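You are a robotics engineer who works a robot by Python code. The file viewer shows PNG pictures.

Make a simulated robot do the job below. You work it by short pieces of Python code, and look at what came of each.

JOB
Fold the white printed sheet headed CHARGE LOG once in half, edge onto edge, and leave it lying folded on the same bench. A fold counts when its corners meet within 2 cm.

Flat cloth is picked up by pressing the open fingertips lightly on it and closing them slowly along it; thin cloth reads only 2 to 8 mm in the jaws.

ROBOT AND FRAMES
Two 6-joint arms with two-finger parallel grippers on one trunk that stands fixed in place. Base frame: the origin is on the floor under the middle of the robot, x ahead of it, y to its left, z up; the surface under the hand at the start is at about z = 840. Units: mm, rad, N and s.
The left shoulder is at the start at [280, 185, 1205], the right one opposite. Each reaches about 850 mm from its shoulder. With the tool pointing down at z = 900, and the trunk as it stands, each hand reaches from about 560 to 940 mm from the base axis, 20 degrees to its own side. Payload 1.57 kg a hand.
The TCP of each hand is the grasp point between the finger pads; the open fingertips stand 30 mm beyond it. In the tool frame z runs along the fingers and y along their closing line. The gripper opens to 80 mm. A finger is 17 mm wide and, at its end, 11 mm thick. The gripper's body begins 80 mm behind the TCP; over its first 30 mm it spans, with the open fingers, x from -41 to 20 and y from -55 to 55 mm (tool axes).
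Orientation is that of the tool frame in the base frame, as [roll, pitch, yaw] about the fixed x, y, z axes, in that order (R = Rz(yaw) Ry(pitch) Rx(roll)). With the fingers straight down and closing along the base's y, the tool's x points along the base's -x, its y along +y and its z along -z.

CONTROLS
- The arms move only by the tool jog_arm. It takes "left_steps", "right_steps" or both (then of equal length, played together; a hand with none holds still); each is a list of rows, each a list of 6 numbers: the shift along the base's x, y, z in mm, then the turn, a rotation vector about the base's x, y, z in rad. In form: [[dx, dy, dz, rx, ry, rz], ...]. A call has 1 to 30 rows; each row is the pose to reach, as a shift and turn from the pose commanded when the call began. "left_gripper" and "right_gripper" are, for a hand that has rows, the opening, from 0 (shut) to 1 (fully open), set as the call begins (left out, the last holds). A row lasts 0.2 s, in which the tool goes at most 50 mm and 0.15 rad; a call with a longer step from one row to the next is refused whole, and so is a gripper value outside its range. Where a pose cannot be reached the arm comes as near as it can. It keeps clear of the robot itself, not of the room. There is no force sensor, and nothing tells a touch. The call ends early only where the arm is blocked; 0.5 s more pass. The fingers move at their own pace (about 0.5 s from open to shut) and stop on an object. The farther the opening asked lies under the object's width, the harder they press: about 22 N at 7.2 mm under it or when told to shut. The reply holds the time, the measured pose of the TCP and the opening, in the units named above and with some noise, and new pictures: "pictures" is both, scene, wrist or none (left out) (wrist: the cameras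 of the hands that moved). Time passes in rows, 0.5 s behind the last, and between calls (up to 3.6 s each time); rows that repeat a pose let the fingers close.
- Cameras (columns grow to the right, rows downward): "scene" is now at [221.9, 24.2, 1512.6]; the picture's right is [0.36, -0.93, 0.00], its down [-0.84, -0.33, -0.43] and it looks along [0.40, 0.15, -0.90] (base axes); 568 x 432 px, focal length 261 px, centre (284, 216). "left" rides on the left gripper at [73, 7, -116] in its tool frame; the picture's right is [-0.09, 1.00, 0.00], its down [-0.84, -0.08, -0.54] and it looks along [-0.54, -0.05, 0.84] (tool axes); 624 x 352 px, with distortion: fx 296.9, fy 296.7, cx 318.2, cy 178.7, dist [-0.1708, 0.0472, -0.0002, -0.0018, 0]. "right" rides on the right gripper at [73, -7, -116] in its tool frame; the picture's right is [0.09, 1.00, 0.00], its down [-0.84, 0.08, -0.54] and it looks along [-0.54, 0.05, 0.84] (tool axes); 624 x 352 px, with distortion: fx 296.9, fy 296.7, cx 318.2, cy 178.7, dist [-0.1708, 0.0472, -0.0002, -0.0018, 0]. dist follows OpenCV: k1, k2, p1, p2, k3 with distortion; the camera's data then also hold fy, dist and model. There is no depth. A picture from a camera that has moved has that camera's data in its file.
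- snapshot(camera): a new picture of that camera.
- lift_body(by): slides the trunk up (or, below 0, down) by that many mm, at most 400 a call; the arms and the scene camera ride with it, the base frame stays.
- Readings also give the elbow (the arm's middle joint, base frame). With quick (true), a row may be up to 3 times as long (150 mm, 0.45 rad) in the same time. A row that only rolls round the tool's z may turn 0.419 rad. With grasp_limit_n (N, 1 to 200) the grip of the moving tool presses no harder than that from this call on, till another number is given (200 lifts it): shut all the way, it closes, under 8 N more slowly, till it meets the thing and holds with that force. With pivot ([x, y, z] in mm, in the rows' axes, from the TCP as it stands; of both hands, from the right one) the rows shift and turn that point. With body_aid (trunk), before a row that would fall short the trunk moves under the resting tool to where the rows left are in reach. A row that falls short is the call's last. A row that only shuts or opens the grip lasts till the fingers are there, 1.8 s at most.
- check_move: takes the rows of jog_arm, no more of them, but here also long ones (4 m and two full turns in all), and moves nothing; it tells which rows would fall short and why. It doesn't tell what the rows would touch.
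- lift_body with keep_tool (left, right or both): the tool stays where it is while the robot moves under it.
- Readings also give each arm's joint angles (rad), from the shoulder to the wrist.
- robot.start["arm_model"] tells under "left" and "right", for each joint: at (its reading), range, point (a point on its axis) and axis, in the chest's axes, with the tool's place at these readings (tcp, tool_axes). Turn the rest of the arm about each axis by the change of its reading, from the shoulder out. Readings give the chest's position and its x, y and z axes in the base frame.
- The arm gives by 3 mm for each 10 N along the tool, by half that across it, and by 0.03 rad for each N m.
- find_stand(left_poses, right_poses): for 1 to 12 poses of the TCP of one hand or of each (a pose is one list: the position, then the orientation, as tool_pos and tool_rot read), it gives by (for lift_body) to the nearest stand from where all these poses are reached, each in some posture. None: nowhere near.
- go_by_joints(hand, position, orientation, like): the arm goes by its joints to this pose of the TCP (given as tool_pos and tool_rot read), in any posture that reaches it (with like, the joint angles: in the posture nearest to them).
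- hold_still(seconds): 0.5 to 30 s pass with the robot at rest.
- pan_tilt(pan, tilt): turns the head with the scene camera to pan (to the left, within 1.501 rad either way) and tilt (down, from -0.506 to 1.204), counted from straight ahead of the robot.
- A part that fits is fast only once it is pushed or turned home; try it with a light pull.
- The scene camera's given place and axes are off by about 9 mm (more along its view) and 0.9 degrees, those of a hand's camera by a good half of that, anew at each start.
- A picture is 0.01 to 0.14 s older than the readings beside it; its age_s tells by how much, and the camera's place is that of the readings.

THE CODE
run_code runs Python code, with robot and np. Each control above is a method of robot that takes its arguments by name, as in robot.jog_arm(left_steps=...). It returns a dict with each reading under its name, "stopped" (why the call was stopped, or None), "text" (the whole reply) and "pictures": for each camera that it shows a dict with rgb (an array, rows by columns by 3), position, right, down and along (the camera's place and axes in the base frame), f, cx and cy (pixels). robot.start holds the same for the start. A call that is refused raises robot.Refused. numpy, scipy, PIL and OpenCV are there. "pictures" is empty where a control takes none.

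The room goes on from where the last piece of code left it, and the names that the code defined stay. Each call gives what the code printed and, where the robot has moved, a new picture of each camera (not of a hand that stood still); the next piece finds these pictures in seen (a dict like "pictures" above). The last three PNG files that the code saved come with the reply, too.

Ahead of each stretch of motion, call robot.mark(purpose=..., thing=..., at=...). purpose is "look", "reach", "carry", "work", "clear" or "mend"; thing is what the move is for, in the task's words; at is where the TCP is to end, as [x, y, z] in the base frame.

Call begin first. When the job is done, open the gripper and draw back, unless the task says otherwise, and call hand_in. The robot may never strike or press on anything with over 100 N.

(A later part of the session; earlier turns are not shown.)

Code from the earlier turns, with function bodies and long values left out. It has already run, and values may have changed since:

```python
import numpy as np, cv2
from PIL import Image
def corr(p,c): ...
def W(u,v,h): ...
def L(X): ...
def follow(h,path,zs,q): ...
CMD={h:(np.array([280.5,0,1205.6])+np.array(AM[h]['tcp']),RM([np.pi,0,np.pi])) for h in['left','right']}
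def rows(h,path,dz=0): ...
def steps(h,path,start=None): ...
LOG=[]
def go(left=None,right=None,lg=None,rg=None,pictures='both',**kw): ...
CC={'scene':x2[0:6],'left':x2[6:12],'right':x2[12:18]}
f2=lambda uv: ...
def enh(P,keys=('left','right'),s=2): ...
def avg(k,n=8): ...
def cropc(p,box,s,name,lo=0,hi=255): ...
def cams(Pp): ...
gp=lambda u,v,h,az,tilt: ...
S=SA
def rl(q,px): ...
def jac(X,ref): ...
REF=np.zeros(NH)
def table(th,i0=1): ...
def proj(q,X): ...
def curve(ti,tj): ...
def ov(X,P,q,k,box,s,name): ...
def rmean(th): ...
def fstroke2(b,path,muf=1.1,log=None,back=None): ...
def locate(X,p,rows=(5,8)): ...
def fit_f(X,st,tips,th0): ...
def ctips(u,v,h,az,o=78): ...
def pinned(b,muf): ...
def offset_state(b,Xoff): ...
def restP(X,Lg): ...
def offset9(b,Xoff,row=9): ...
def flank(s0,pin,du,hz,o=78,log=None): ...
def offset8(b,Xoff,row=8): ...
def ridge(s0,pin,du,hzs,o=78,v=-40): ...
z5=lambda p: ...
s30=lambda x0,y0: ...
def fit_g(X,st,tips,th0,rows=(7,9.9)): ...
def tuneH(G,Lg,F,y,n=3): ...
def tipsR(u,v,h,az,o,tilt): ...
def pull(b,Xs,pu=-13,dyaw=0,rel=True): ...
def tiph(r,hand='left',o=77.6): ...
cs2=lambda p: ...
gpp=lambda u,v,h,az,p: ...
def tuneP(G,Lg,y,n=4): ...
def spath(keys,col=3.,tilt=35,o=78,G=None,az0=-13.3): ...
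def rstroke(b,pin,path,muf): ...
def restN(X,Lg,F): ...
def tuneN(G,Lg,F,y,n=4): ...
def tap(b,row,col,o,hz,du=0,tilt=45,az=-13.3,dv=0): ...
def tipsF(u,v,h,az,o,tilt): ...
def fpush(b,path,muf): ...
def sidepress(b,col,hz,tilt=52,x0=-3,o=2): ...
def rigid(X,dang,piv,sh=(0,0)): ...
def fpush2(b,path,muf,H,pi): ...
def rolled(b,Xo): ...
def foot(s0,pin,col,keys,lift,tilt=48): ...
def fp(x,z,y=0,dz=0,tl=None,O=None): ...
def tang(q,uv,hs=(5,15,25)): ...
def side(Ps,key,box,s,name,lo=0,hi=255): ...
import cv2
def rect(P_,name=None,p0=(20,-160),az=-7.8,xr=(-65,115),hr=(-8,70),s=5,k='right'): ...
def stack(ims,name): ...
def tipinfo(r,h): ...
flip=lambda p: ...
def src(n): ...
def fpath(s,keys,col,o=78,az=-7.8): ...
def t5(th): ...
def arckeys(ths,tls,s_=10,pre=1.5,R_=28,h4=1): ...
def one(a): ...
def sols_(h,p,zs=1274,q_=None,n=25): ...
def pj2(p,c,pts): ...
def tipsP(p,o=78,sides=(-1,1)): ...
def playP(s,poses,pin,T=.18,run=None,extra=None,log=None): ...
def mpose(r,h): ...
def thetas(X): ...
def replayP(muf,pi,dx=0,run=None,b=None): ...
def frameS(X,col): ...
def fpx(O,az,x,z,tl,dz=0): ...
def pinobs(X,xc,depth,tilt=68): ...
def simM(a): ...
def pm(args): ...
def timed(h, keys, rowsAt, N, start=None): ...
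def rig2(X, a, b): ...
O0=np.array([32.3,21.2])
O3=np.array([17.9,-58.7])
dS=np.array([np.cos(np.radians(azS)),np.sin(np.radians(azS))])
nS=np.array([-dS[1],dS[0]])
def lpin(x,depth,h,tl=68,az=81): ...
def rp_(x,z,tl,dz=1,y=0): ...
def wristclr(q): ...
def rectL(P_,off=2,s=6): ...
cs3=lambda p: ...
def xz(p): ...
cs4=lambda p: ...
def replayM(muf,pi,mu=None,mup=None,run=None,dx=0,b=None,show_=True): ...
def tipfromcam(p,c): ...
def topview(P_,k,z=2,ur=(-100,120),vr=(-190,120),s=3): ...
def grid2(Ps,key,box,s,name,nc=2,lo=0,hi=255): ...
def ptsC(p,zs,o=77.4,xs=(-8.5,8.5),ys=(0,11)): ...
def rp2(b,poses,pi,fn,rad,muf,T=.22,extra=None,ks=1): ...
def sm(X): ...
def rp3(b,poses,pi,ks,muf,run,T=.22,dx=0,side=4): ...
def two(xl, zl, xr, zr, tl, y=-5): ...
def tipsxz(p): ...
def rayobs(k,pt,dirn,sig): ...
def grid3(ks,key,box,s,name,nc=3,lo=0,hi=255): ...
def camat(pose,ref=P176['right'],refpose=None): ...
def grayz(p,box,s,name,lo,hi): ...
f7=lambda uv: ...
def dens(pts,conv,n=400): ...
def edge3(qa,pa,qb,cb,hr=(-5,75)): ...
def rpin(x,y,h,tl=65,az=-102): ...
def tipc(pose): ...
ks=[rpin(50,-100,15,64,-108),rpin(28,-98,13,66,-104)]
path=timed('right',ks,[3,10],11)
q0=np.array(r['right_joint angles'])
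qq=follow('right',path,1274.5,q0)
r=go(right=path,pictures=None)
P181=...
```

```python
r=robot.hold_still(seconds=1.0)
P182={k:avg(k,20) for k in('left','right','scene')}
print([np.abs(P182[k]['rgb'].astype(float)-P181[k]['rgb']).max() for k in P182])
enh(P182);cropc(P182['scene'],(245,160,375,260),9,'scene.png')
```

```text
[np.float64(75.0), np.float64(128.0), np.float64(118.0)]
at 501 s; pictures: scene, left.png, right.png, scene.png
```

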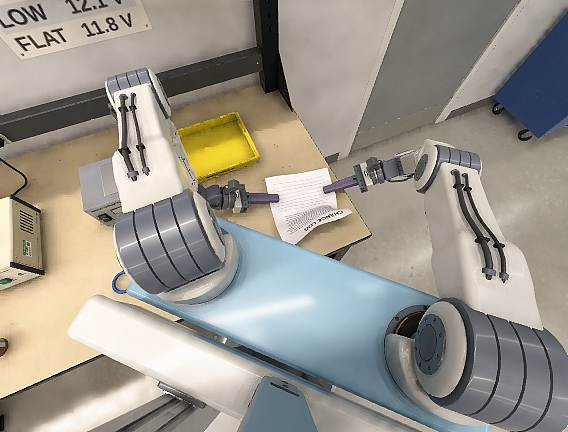

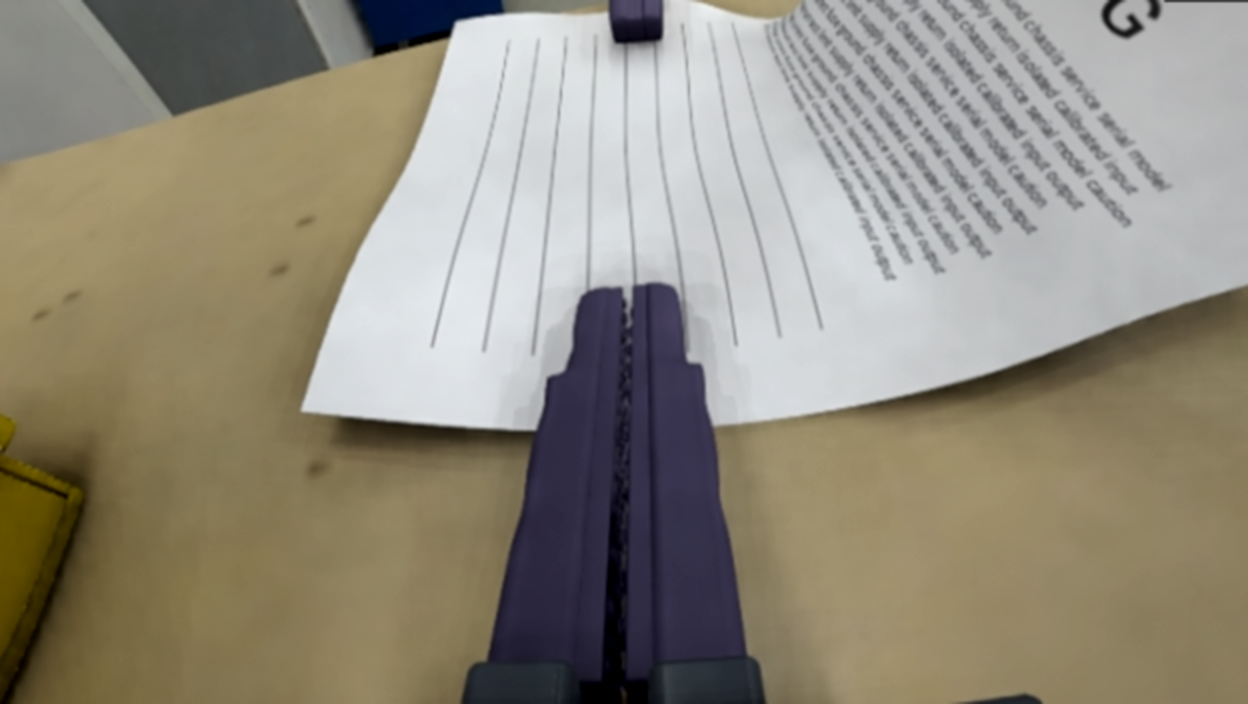

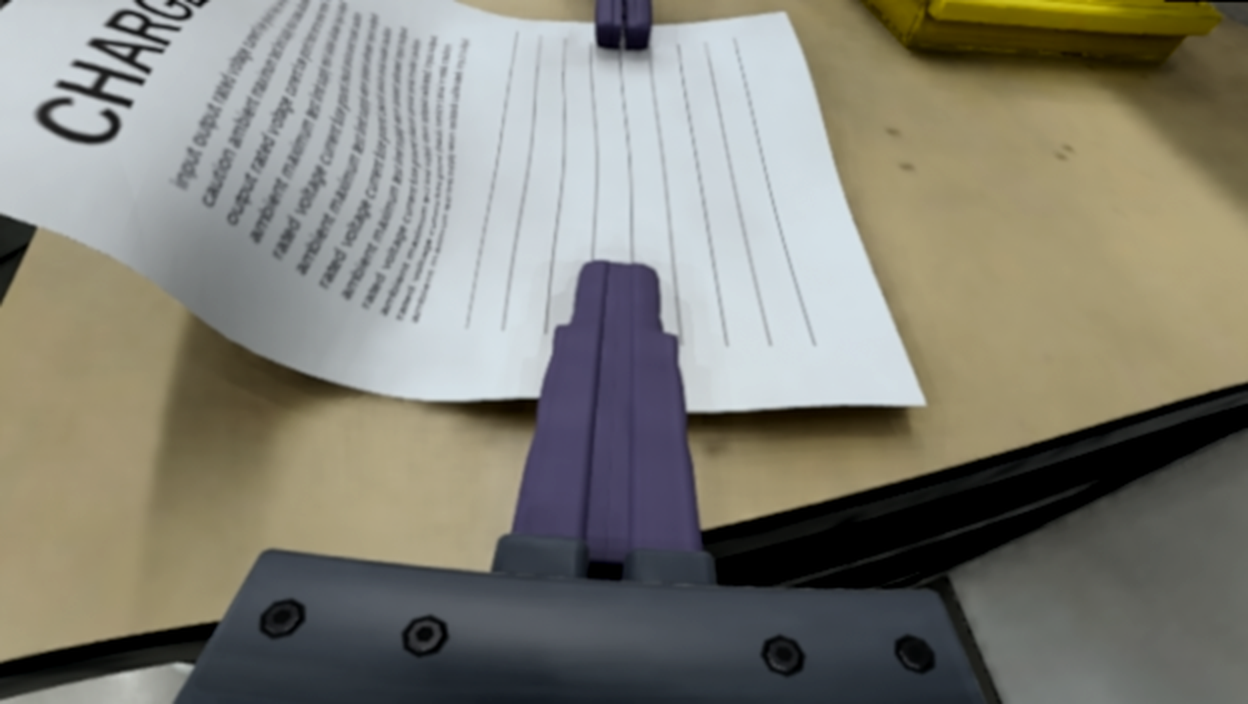

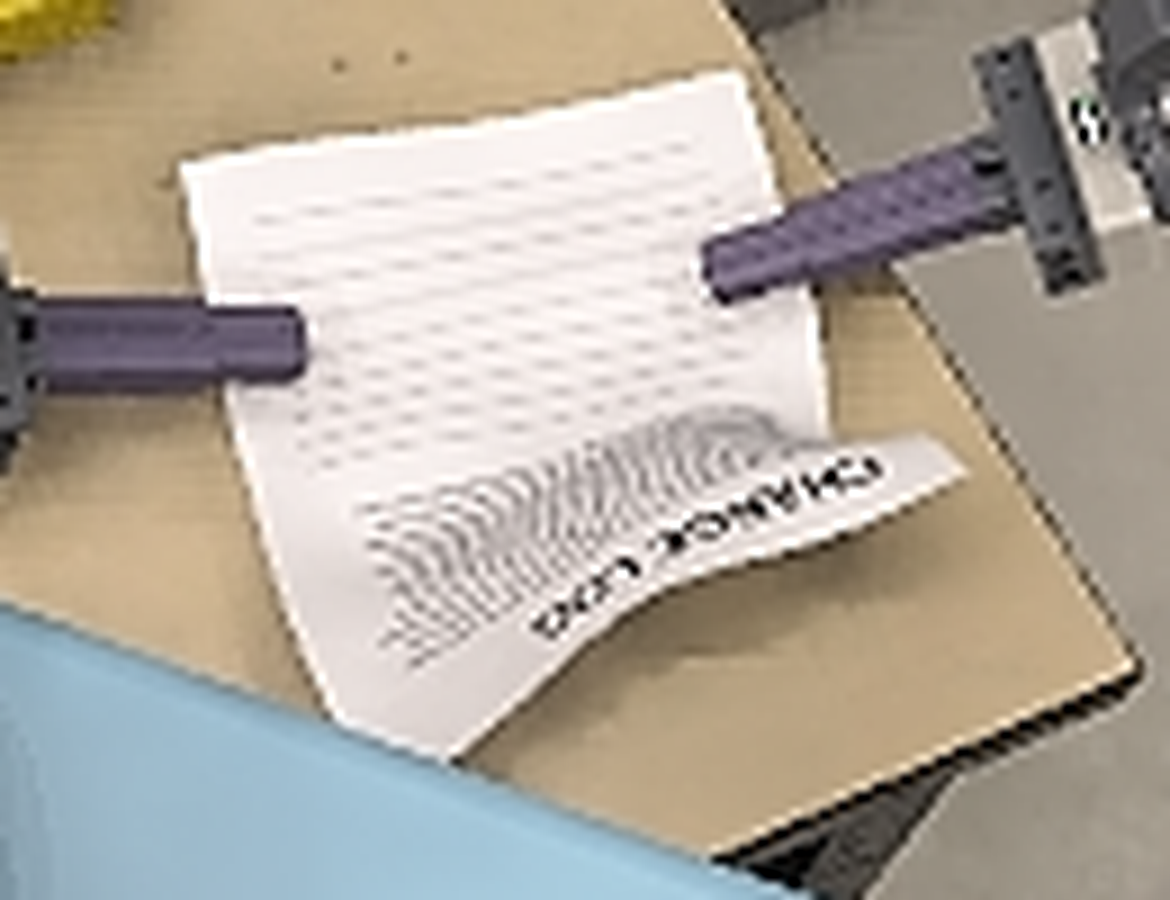

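```python
names=[k for k in globals() if k[0]=='P' and k[1:].isdigit()]
print(sorted(int(k[1:]) for k in names))
for i,rr in enumerate(LOG[:30]):
    print(i,round(rr['time'],1),list(rr['pictures'].keys()),np.round(L(np.array(rr['left_tool_pos']))),np.round(L(np.array(rr['right_tool_pos']))),rr['left_opening'],rr['right_opening'])
ims=[]
for i in range(0,8):
    for k in('left','right'):
        if k in LOG[i]['pictures']: ims.append(Image.fromarray(LOG[i]['pictures'][k]['rgb']))
I=Image.new('RGB',(624*3,352*((len(ims[:12])+2)//3)))
for n,im in enumerate(ims[:12]): I.paste(im,(624*(n%3),352*(n//3)))
I.save('early.png')
```

```text
[0, 1, 2, 3, 4, 5, 6, 7, 8, 9, 10, 11, 12, 13, 14, 15, 16, 17, 18, 19, 20, 21, 22, 23, 24, 25, 26, 27, 28, 29, 30, 32, 33, 34, 35, 36, 37, 38, 39, 40, 41, 42, 43, 44, 45, 46, 47, 48, 49, 50, 51, 52, 53, 54, 55, 56, 57, 58, 59, 60, 61, 62, 63, 64, 70, 71, 72, 73, 74, 75, 76, 77, 78, 79, 80, 81, 82, 83, 84, 85, 86, 87, 88, 89, 90, 91, 92, 93, 94, 95, 96, 97, 98, 99, 100, 101, 102, 103, 104, 105, 106, 107, 108, 109, 110, 111, 112, 113, 114, 115, 116, 117, 118, 119, 120, 121, 122, 123, 124, 125, 126, 127, 128, 129, 130, 131, 132, 133, 134, 135, 136, 137, 138, 139, 140, 141, 142, 143, 144, 145, 146, 147, 148, 149, 150, 151, 152, 153, 154, 155, 156, 157, 158, 159, 160, 161, 162, 163, 164, 165, 166, 167, 168, 169, 170, 171, 172, 173, 174, 175, 176, 177, 178, 179, 180, 181, 182]
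0 6.1 ['scene', 'right', 'left'] [ 76. 107.  52.] [-198.  -27.   68.] 50.0 80.0
1 7.3 ['scene', 'left'] [ 76. 106.  28.] [-200.  -27.   68.] 50.0 80.0
2 8.7 ['scene', 'left'] [ 52. 107.  28.] [-200.  -27.   68.] 50.0 80.0
3 10.3 ['scene', 'left'] [  8. 106.  28.] [-200.  -27.   68.] 50.0 80.0
4 12.8 ['scene', 'right'] [  8. 106.  28.] [-181.   -7.   46.] 50.0 80.0
5 14.4 ['scene', 'right'] [  8. 106.  28.] [-191.   -9.   49.] 50.0 23.2
6 20.9 ['scene', 'right', 'left'] [-59. 106.  28.] [-17.  -6.  56.] 49.3 1.6
7 23.0 ['scene', 'left'] [-54. 105.  29.] [-17.  -6.  56.] 49.0 1.6
8 24.7 ['scene', 'right'] [-54. 105.  29.] [-1. -4. 30.] 49.3 1.6
9 27.1 ['scene', 'left'] [-60. 163.  68.] [ 1. -3. 30.] 50.0 1.6
10 30.0 ['scene', 'right', 'left'] [-59.  20.  77.] [ 1. -4. 30.] 0.0 1.6
11 32.8 ['scene', 'left'] [-46. 164.  66.] [ 1. -4. 30.] 0.0 1.6
12 35.9 ['scene', 'left'] [-36. 114.  29.] [ 2. -4. 31.] 0.0 1.6
13 38.4 ['scene', 'left'] [-15. 130. 110.] [ 2. -4. 30.] 0.0 1.6
14 42.6 ['scene', 'left'] [-108.    0.   33.] [ 2. -4. 31.] 0.0 1.6
15 45.9 ['scene', 'left'] [-93.   2.  30.] [ 2. -4. 31.] 0.0 1.6
16 49.9 ['scene', 'left'] [-111.   91.   28.] [ 2. -4. 31.] 0.0 1.6
17 52.0 ['scene', 'left'] [-91. 170.  64.] [ 2. -4. 31.] 0.0 1.6
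18 56.1 ['scene', 'left'] [-89. -32.  30.] [ 2. -4. 31.] 0.0 1.6
19 57.2 [] [-89. -32.  30.] [ 0. -5. 38.] 0.0 1.6
20 60.6 ['scene', 'right'] [-90. -32.  30.] [ 60. -49.  82.] 0.0 16.6
21 63.5 ['scene', 'left'] [-90. -16.  76.] [ 60. -49.  82.] 0.0 16.6
22 67.0 ['scene', 'right', 'left'] [-56. -15.  35.] [  95. -118.  114.] 69.6 79.5
23 68.8 ['scene', 'left'] [-42. -18.  32.] [  95. -118.  114.] 69.6 79.5
24 70.1 ['scene', 'left'] [-35. -25.  34.] [  95. -118.  114.] 69.6 79.5
25 72.0 ['scene', 'left'] [-35. -22.  90.] [  95. -118.  114.] 69.6 79.5
26 87.0 [] [22.  6. 75.] [ -29. -187.   36.] 69.6 18.2
27 89.6 [] [23.  0. 41.] [ -31. -147.   22.] 69.6 16.9
28 91.8 [] [ 24. -29.  32.] [ -31. -147.   22.] 69.5 16.9
29 93.4 [] [ 22. -28.  28.] [ -30. -188.   40.] 69.5 17.4
at 501 s; pictures: early.png
```

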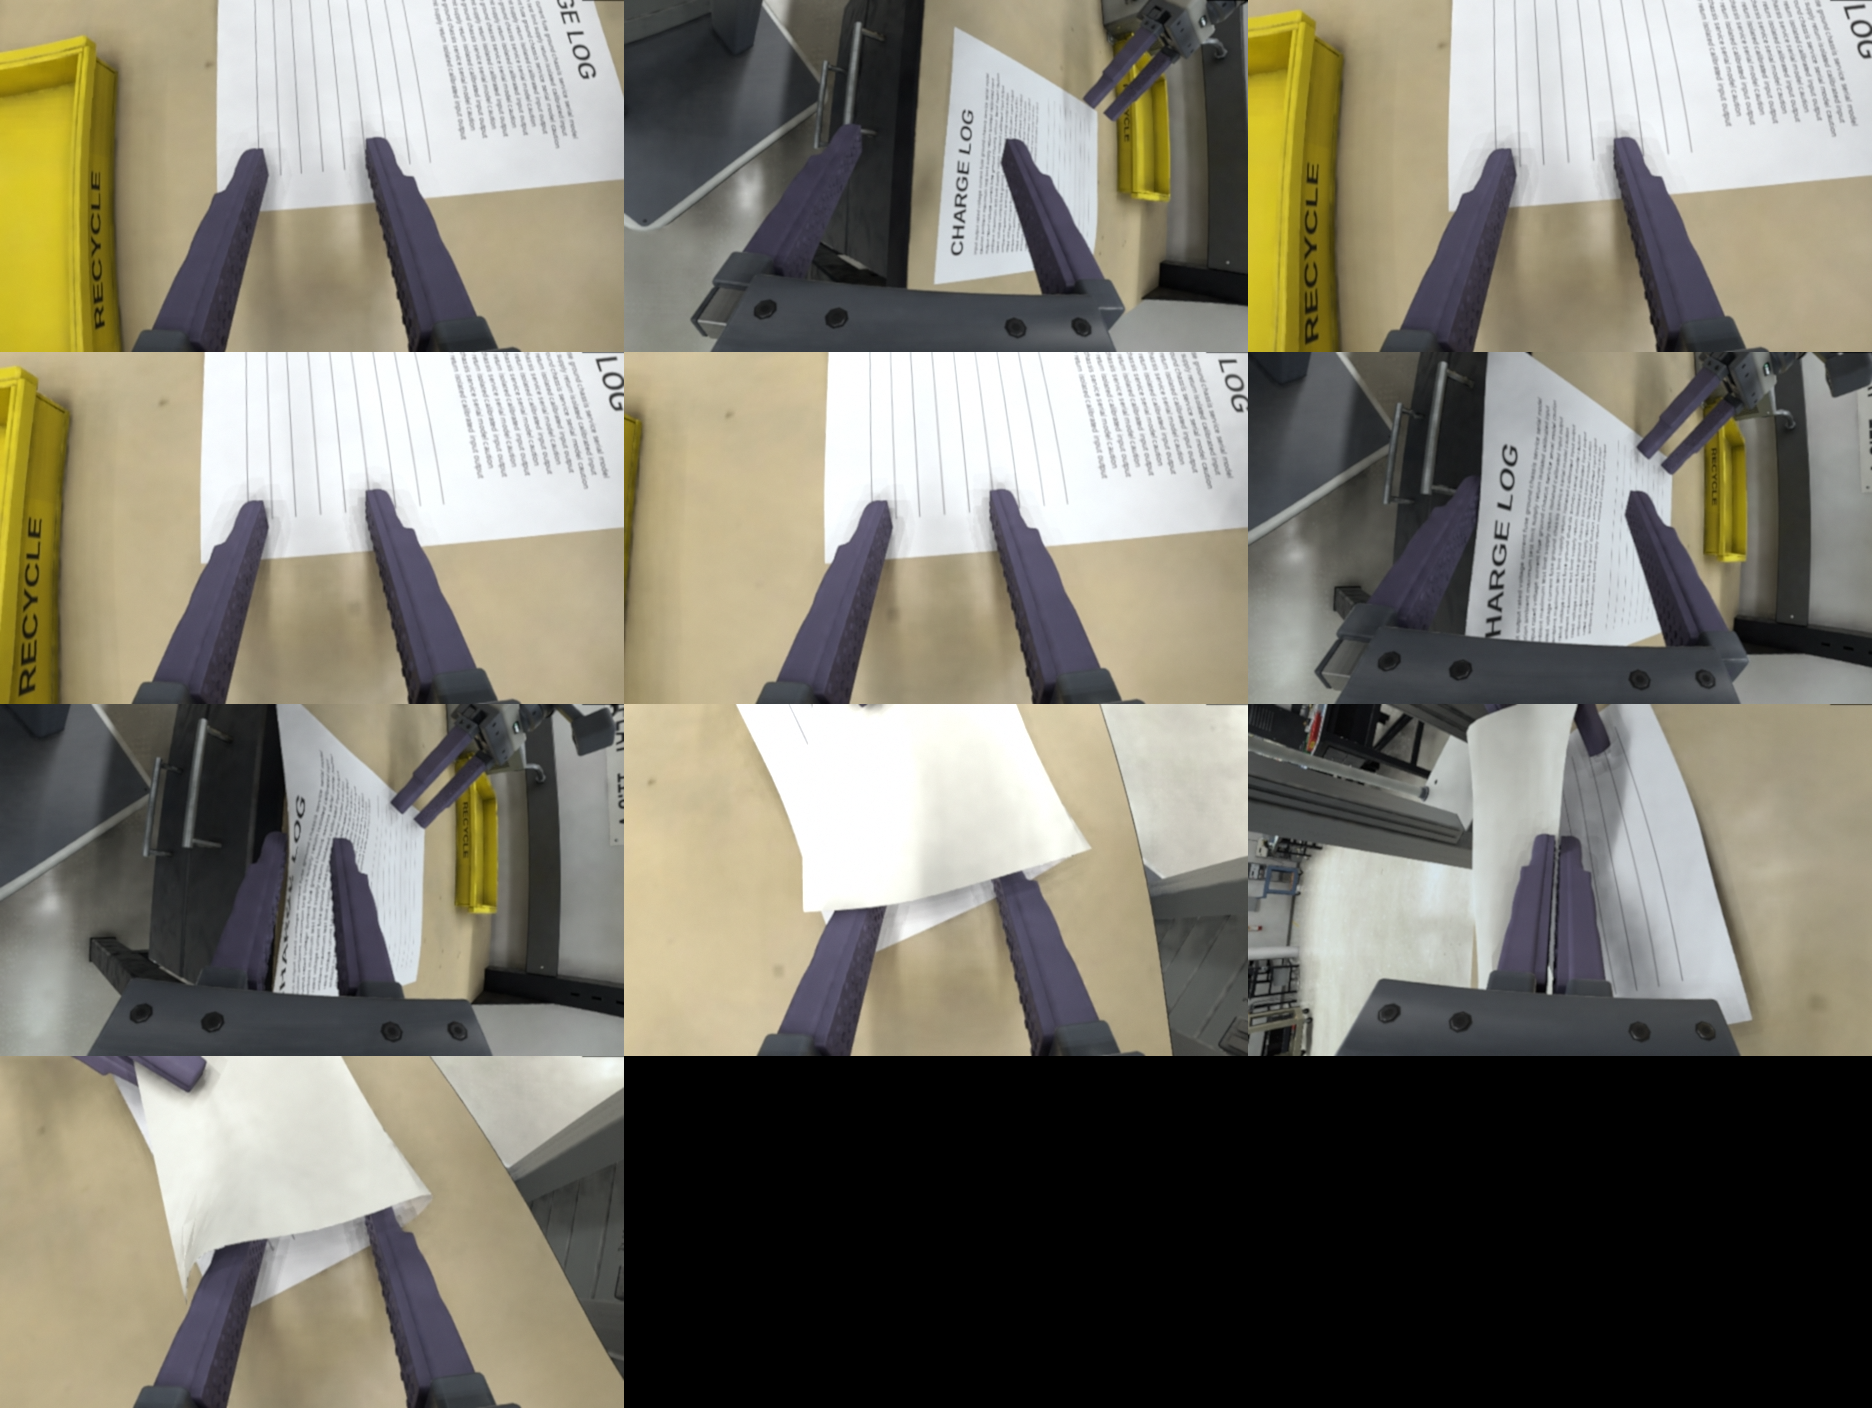

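```python
def top(p,k,ur=(-170,150),vr=(-130,130),s=3,h=1.0):
    q=corr(p,CC[k]);us=np.arange(ur[0],ur[1],1/s);vs=np.arange(vr[1],vr[0],-1/s);U,V=np.meshgrid(us,vs)
    o=W(0,0,0);pts=o+U.reshape(-1,1)*(W(1,0,0)-o)+V.reshape(-1,1)*(W(0,1,0)-o)+h*(W(0,0,1)-o)
    uv=proj(q,pts).reshape(*U.shape,2).astype(np.float32);return cv2.remap(p['rgb'],uv[...,0],uv[...,1],cv2.INTER_CUBIC)
a=top(LOG[0]['pictures']['left'],'left');b=top(LOG[0]['pictures']['right'],'right')
Image.fromarray(np.hstack([a,b])).save('flat.png')
c=top(LOG[4]['pictures']['right'],'right',ur=(-230,90));d=top(LOG[3]['pictures']['left'],'left',ur=(-230,90))
Image.fromarray(np.hstack([d,c])).save('flat2.png')
```

```text
at 501 s; pictures: flat.png, flat2.png
```

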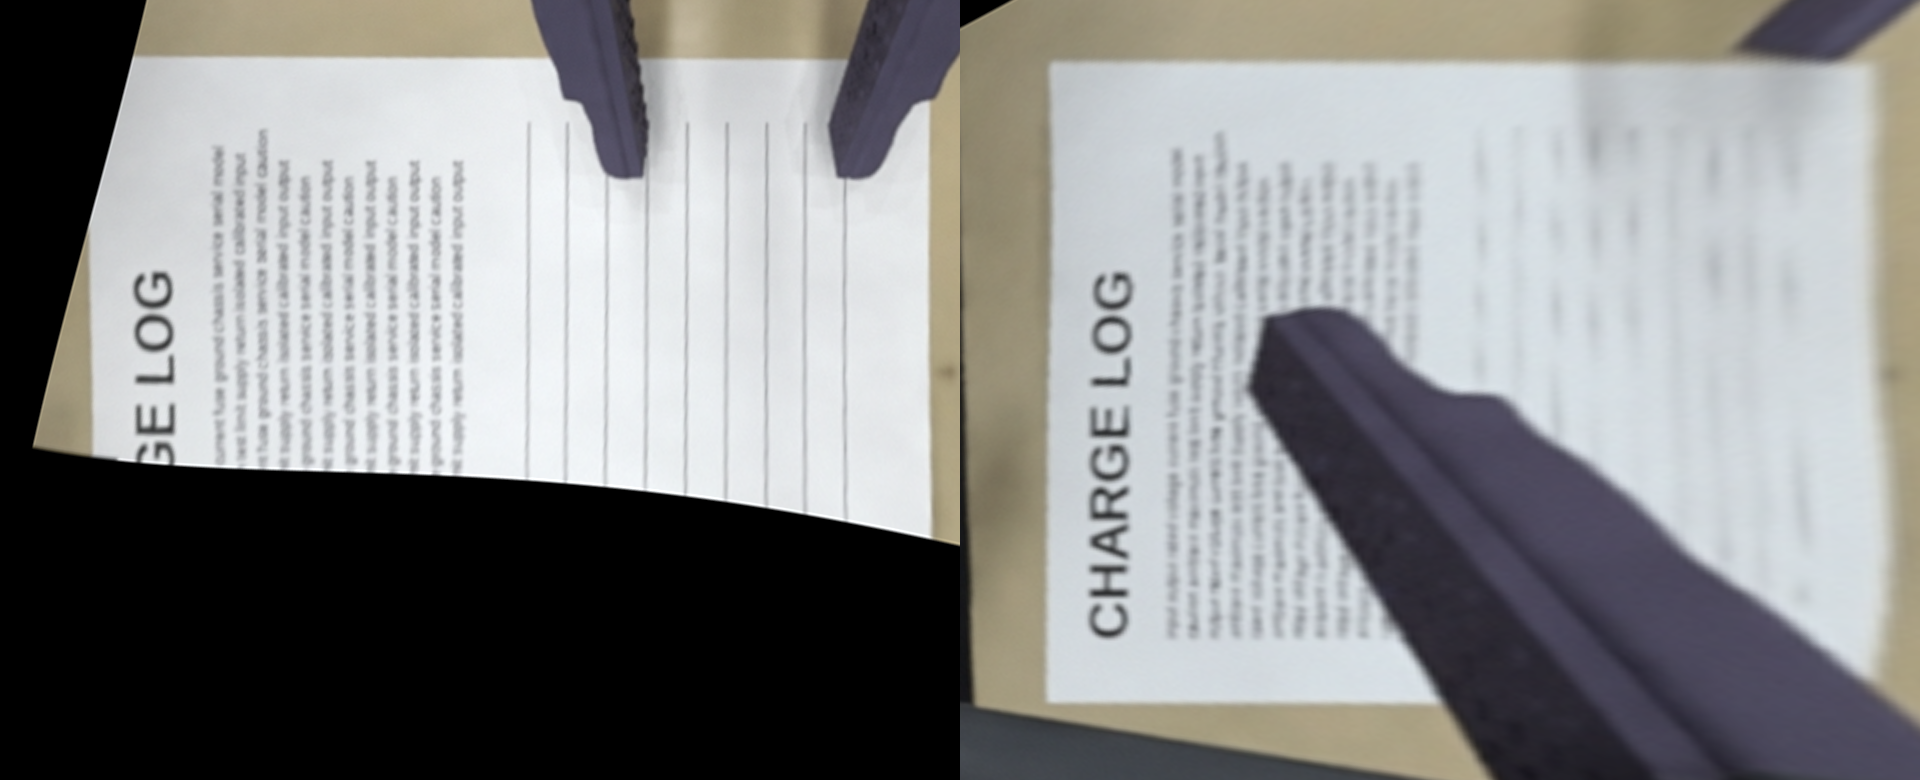

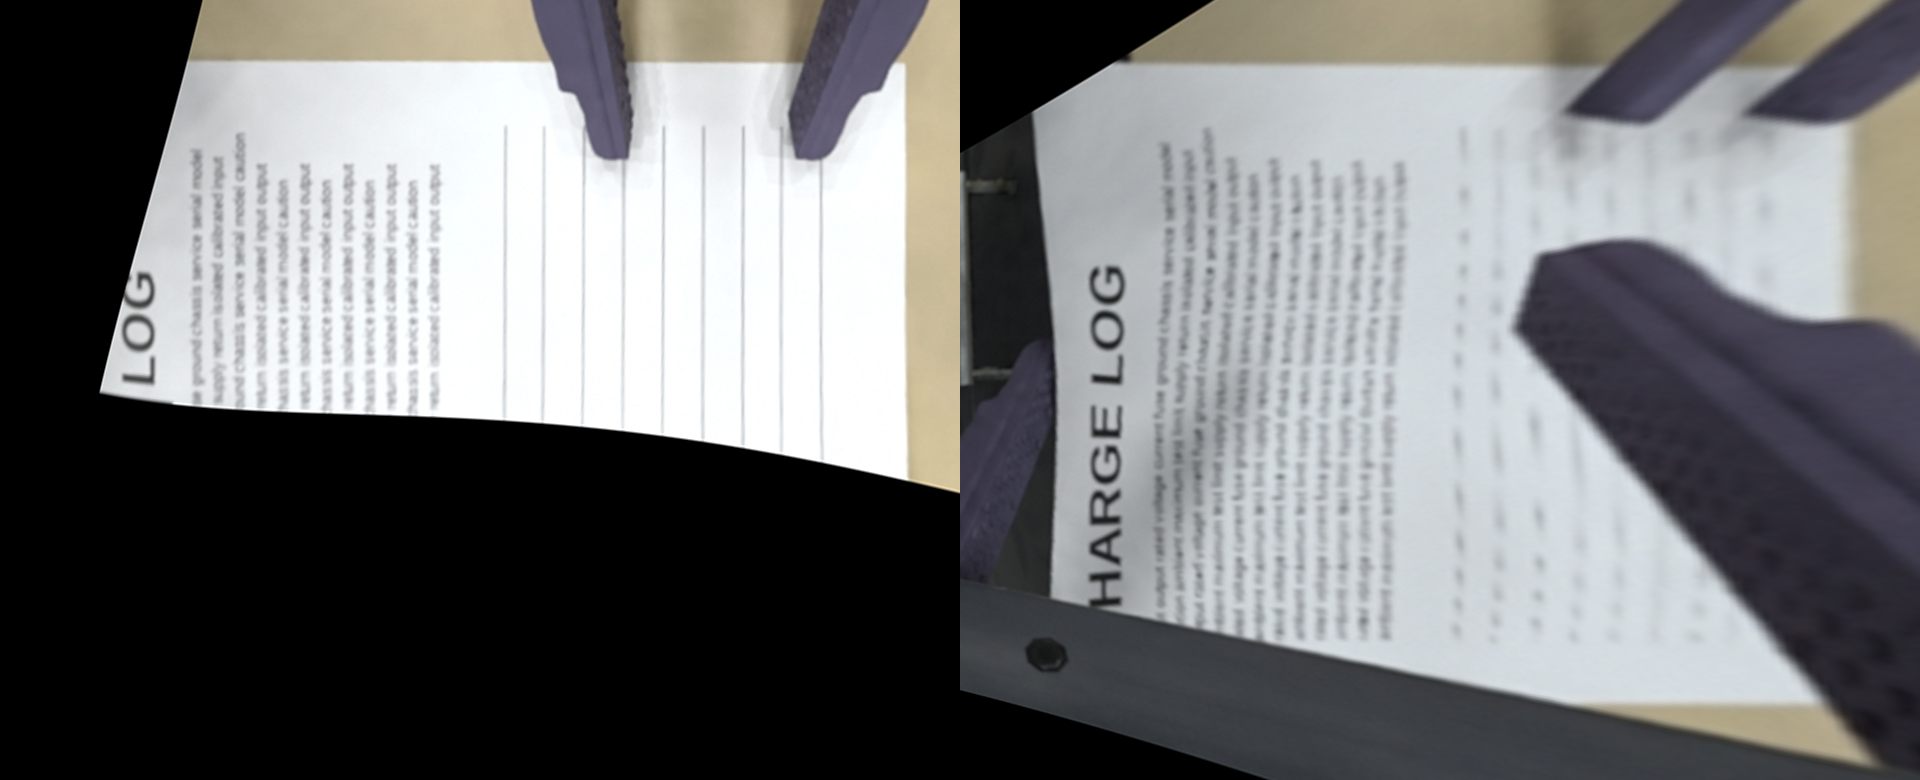

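```python
cropc(P182['left'],(360,0,624,220),6,'lz.png',70,240)
cropc(P182['right'],(0,0,280,220),6,'rz.png',60,240)
cropc(P182['scene'],(265,195,360,250),16,'sz.png',60,255)
```

```text
at 501 s; pictures: lz.png, rz.png, sz.png
```

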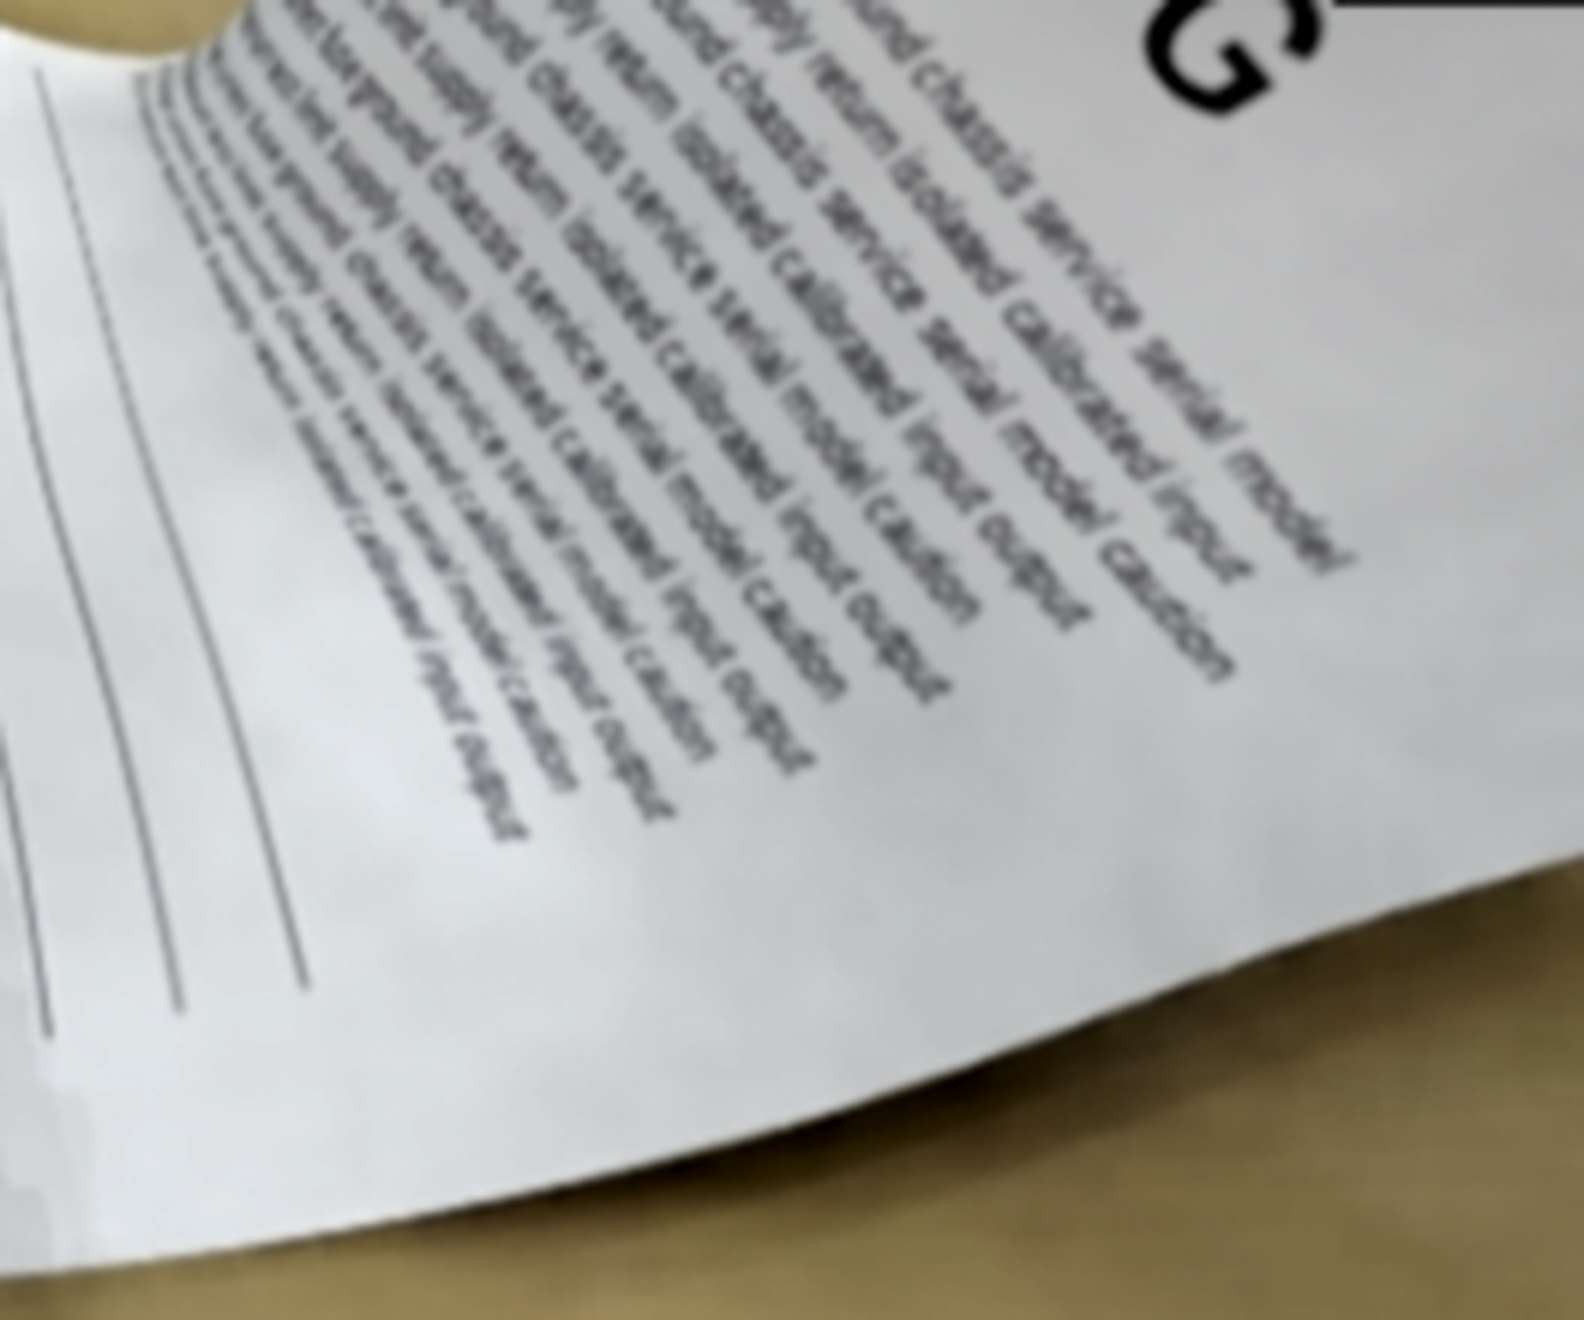

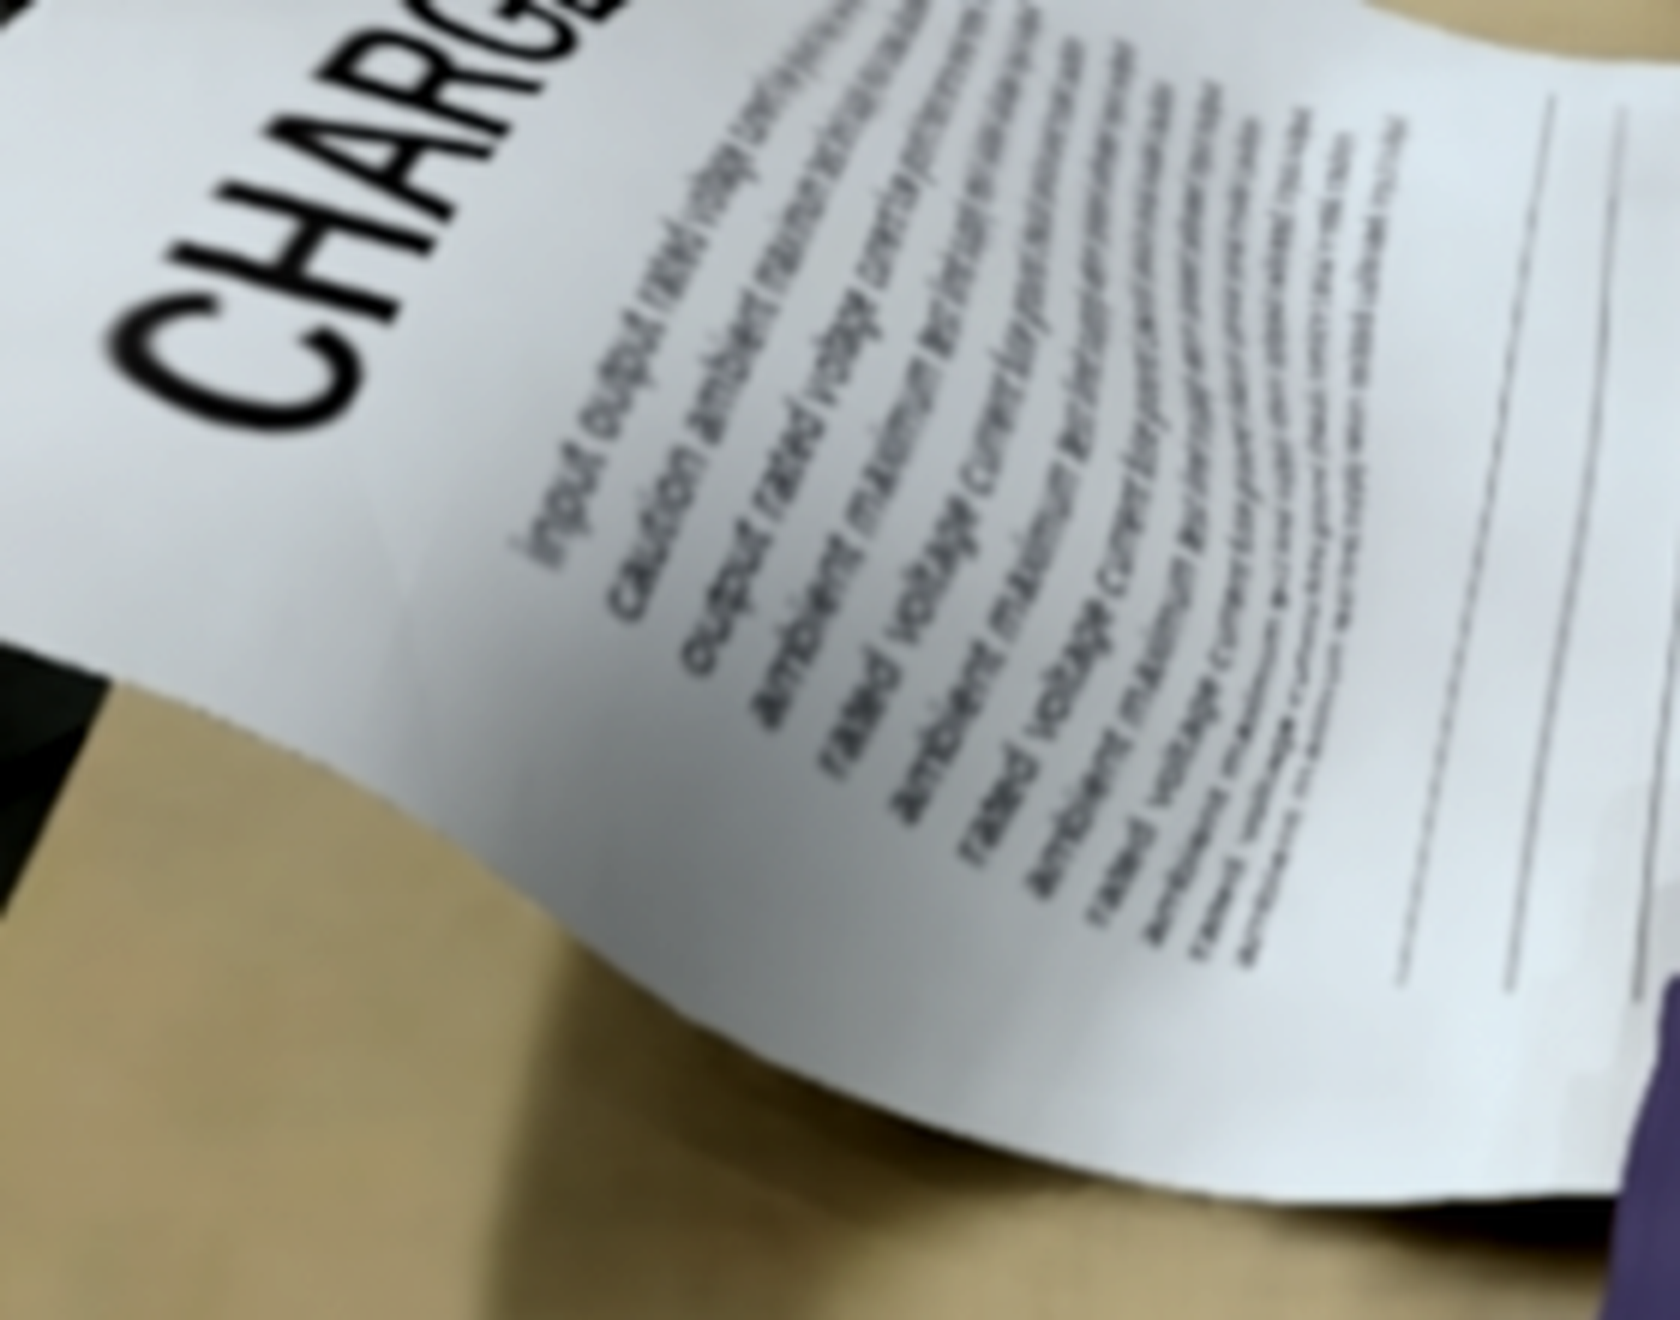

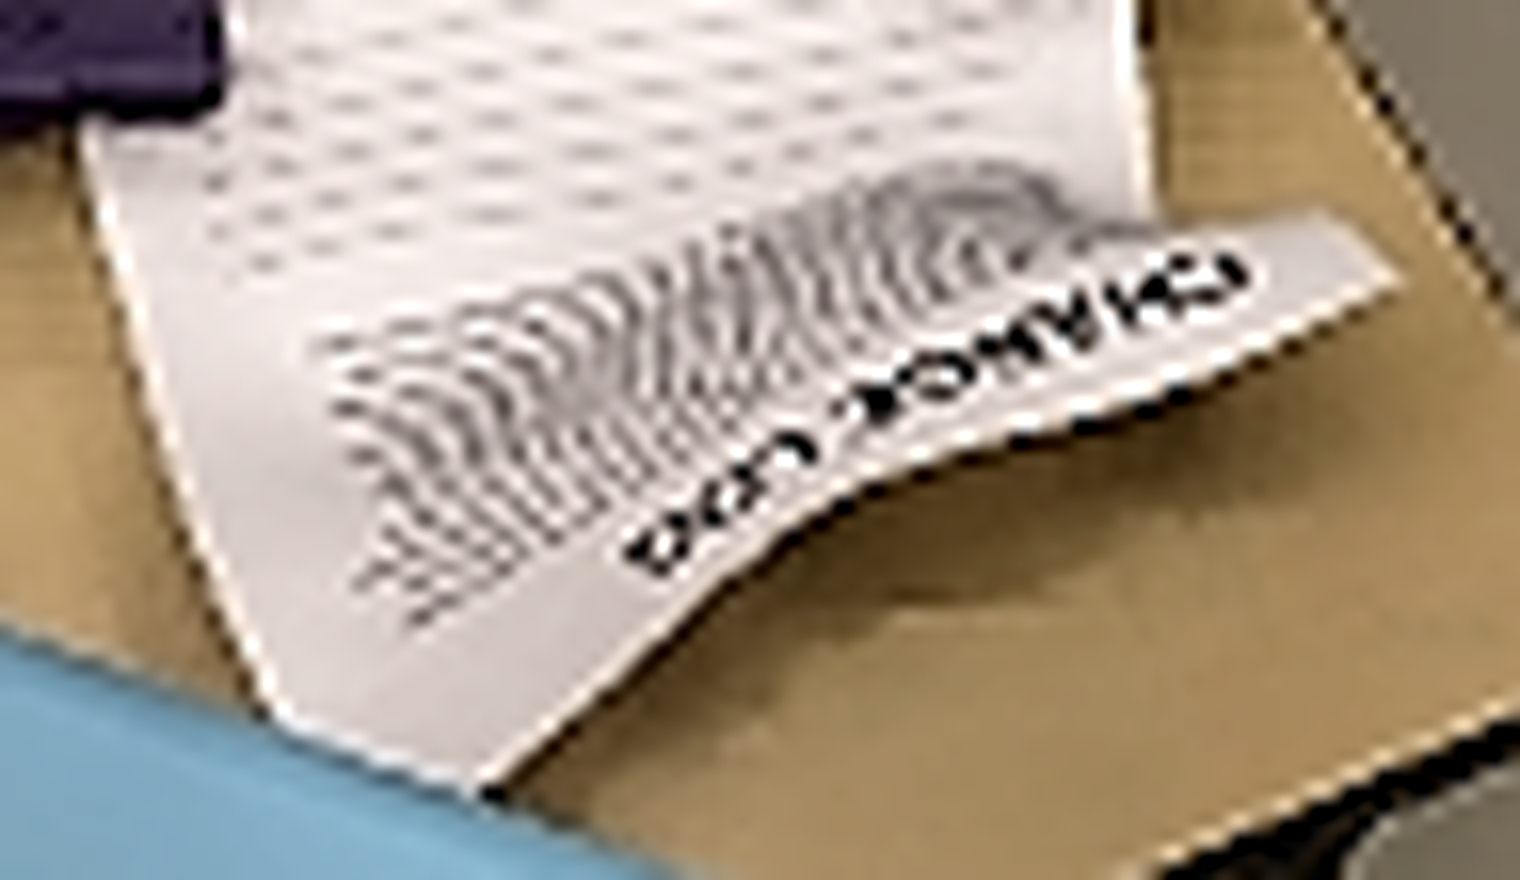

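```python
ql,qr,qs=cams(P182)
cv_=lambda s,ox,oy:(lambda uv:((uv[0]+.5)/s-.5+ox,(uv[1]+.5)/s-.5+oy))
l6=cv_(6,360,0);r6=cv_(6,0,0);s16=cv_(16,265,195)
SK=[157.3+7.245*k for k in range(12)];TE=[34,39.7]*4+[34,23.3,31.7,29];RL=[28.3,41.6,54.7,67.7,81,94.3,107.6,121,134]
MP=[];MC=[]
def mp(q,conv,s,t,uv,sg): MP.append((curve(s/27.94,t/27.0)[0],*rl(q,conv(uv)),sg))
def mc(q,conv,k,pts,sg):
    for uv in pts: MC.append((k,*rl(q,conv(uv)),sg))
for k,uv in enumerate([(512,840),(568,792),(660,820),(706,760),(800,770),(838,698),(937,698),(971,622),(1079,627),(1225,679),(1241,581),(1335,567)]): mp(ql,l6,SK[k],TE[k],uv,.6)
for k,a,b in[(0,(352,505),(250,342)),(2,(462,478),(322,300)),(4,(555,425),(398,230)),(6,(660,345),(490,135)),(8,(775,247),(588,28))]: mp(ql,l6,SK[k],86.8,a,.9);mp(ql,l6,SK[k],122.8,b,.9)
mp(ql,l6,SK[10],67.8,(1005,295),.9);mp(ql,l6,SK[10],103.8,(808,52),.9);mp(ql,l6,258.5,71,(1275,80),1)
for i,uv in{0:(433,347),1:(484,352),2:(533,355),6:(736,345),7:(780,337),8:(822,329)}.items(): mp(ql,f2,RL[i],21.5,uv,.5)
for i,uv in{0:(510,40),1:(539,38),2:(567,37),3:(597,35),6:(684,24),7:(709,23),8:(733,23)}.items(): mp(ql,f2,RL[i],194.5,uv,1)
for i,uv in{0:(815,347),1:(771,347),2:(727,346),3:(682,344),6:(546,334),7:(503,331),8:(467,329)}.items(): mp(qr,f2,RL[i],194.5,uv,.5)
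for i,uv in{0:(735,39),1:(706,42),2:(679,44),6:(565,38),7:(541,35),8:(517,31)}.items(): mp(qr,f2,RL[i],21.5,uv,1)
for k,uv in enumerate([(1245,967),(1197,960),(1153,946),(1096,927),(1037,899),(968,866),(903,826),(830,779),(762,729),(693,677),(620,624),(538,568)]): mp(qr,r6,SK[k],194.3,uv,.5)
for k,uv in enumerate([(1397,118),(1343,133),(1300,108),(1250,119),(1213,81),(1166,85),(1125,41),(1077,38),(1033,3)]): mp(qr,r6,SK[k],TE[k],uv,1)
for s,t,uv in[(265,176.8,(168,254)),(252.3,176.8,(397,315)),(265,166.3,(217,193)),(252.3,166.3,(435,243)),(265,155.6,(268,126)),(265,145.5,(315,70))]: mp(qr,r6,s,t,uv,1)
mp(ql,f2,0,0,(302,411),.5);mp(ql,f2,0,216,(456,22),1);mp(qr,f2,0,216,(926,406),.5);mp(qr,f2,0,0,(786,13),1)
mp(qs,s16,279.4,216,(1402,278),1.5);mp(qs,s16,258.5,71,(630,565),2);mp(qs,s16,258.5,193.5,(1250,262),2)
tt=np.linspace(0,10,300);tj=np.linspace(0,8,200)
CU={'l':curve(tt,0),'r':curve(tt,8),'f':curve(0,tj),'n':curve(10,tj)}
mc(ql,f2,'l',[(400,421),(530,430),(720,425),(800,416),(900,397),(1000,369),(1100,334),(1246,286)],.5);mc(ql,f2,'f',[(330,325),(360,245),(400,178),(430,100)],.7);mc(ql,f2,'r',[(520,13),(600,10),(700,5),(750,17),(785,17)],1.2)
mc(qr,f2,'r',[(800,408),(700,412),(520,399),(430,401),(350,388),(270,361),(200,320),(130,268),(60,236),(2,215)],.5);mc(qr,f2,'f',[(890,310),(850,210),(820,110)],.7);mc(qr,f2,'l',[(700,19),(580,21),(510,17),(460,2)],1.2)
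mc(qs,s16,'n',[(1300,325),(1200,372),(1100,412),(1000,440),(900,470),(800,530),(700,608),(600,697),(485,785)],1.5);mc(qs,s16,'l',[(85,130),(130,340),(200,560),(265,700)],1.5);mc(qs,s16,'r',[(1325,210),(1250,222),(1140,100)],1.5)
def mres(X,MP,MC):
    r=[];J=[]
    for w,o,d,sg in MP:
        a=np.cross(d,[1,0,0]);a/=np.linalg.norm(a)
        for n in(a,np.cross(d,a)): r.append(n@(w@X-o)/sg);J.append(np.outer(w,n).ravel()/sg)
    for k,o,d,sg in MC:
        P=CU[k]@X-o;dp=P-np.outer(P@d,d);i=int(np.argmin((dp*dp).sum(1)));t=P[min(i+2,len(P)-1)]-P[max(i-2,0)];n=np.cross(d,t);n/=np.linalg.norm(n)+1e-9
        r.append(n@P[i]/sg);J.append(np.outer(CU[k][i],n).ravel()/sg)
    return np.array(r),np.array(J)
def geom(X,MP,MC,th0,wb=1.5,it=60,we=3):
    X=X.copy();mu=1e-1
    def res(X):
        th,Jh,e,Je,_,_=jac(X,REF);rd,Jd=mres(X,MP,MC);f=np.nonzero(X[:,2]<0)[0];w=wb*np.sqrt(S.kw/S.kw.mean())
        return np.r_[rd,w*(th-th0),we*e,X[f,2]],np.vstack([Jd,w[:,None]*Jh,we*Je,np.eye(297)[f*3+2]]),rd
    r,J,rd=res(X)
    for k in range(it):
        d=-np.linalg.solve(J.T@J+mu*np.eye(297),J.T@r).reshape(99,3);r2,J2,rd2=res(X+d)
        if r2@r2<r@r: X+=d;r,J,rd=r2,J2,rd2;mu=max(mu/3,1e-4)
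        else: mu*=5
    return X,np.sqrt((rd**2).mean())
X0=np.array([[*(O0+dS*(112-27.94*i)-nS*27*j),max(0,i-5)*10.+1] for i in range(11) for j in range(9)])
z0=np.zeros_like(jac(X0,REF)[0])
Go,e=geom(X0,MP,[],z0,wb=8,we=1);Go,e=geom(Go,MP,MC,z0,wb=4);Go,e=geom(Go,MP,MC,z0,wb=2,it=100);print(e)
print(table(jac(Go,REF)[0],1));print(np.round(Go.reshape(11,9,3)[:,:,2]).astype(int))
for j in(0,4,8): print([xz(p).round().astype(int).tolist() for p in Go.reshape(11,9,3)[:,j]])
ov(Go,P182,ql,'left',(130,0,624,230),2,'o1.png');ov(Go,P182,qr,'right',(0,0,480,230),2,'o2.png');ov(Go,P182,qs,'scene',(245,160,375,260),8,'o3.png')
```

```text
1.5706248344874225
r1    0    5    7    6    2    4   -1    0 |d  -7  12  10   2  -1  -1   3  -6 |c -11  -3  -1   2   4  -1   3
r2   14    7    0    2    7   10    4    2 |d   2   0   5   7   2  -5  -9  -7 |c  -4   4  -4  -4   2   5   4
r3    2    2   27   31   32   32   34   35 |d   1  41  13   3  -5  -6  -6  -6 |c  -4 -23  -8  -4   2   3   4
r4    5    2  -26  -44  -67  -74  -72  -66 |d  37 -27 -23 -40 -15  -4   3   8 |c  -2   6  11  24   9   2  -4
r5   -7  -25  -28    3   35   49   51   43 |d -54 -27   4  32  17   6  -5 -12 |c  20   9 -21 -11  -8  -2   4
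r6   28   43   79   70   69   72   82   89 |d  -5  59  19  15  11   8  -2  -6 |c   5 -39 -10 -11 -13  -8  -2
r7   -7  -10  -31  -53  -54  -50  -37  -41 |d  53 -12 -17  10  12  15 -11   4 |c  10 -17  14 -10 -17 -22   1
r8  -41  -25    5    6   -4  -18    4   26 |d  12  28  12  -2  -4  20  37  28 |c  -7 -49  13   0  -3 -44 -24
r9   33   11   -5   19   25    1  -48  -66 |d  -4 -12  31   5 -15 -33   1   9 |c  16 -31 -11  -6  22   4  -7
[[15 17 16  9  5  4  8  8 11]
 [ 9 10  5  1  1  2  5  7 11]
 [ 2  2  0  0  0  1  3  6  8]
 [ 0  0 -2  0  2  4  5  5  4]
 [-1 -1 11 17 20 20 19 17 15]
 [ 1 13 16 14  5  1 -1 -1 -1]
 [12  6  1  0  2  3  3  1 -3]
 [18 11 22 25 29 31 32 29 24]
 [20 28 37 35 41 48 52 47 43]
 [20 32 49 50 56 62 71 72 71]
 [37 48 62 72 79 81 81 82 83]]
[[112, 79, 15], [85, 79, 9], [58, 80, 2], [30, 80, 0], [2, 80, -1], [-26, 79, 1], [-51, 80, 12], [-78, 75, 18], [-105, 71, 20], [-131, 60, 20], [-153, 60, 37]]
[[113, -28, 5], [86, -28, 1], [58, -28, 0], [30, -27, 2], [8, -26, 20], [-15, -24, 5], [-42, -25, 2], [-51, -24, 28], [-76, -28, 42], [-99, -32, 56], [-116, -32, 79]]
[[111, -136, 11], [83, -136, 11], [56, -136, 8], [28, -135, 4], [2, -135, 15], [-19, -131, -1], [-47, -128, -3], [-52, -133, 24], [-72, -133, 43], [-73, -135, 71], [-98, -139, 84]]
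at 501 s; pictures: o1.png, o2.png, o3.png
```

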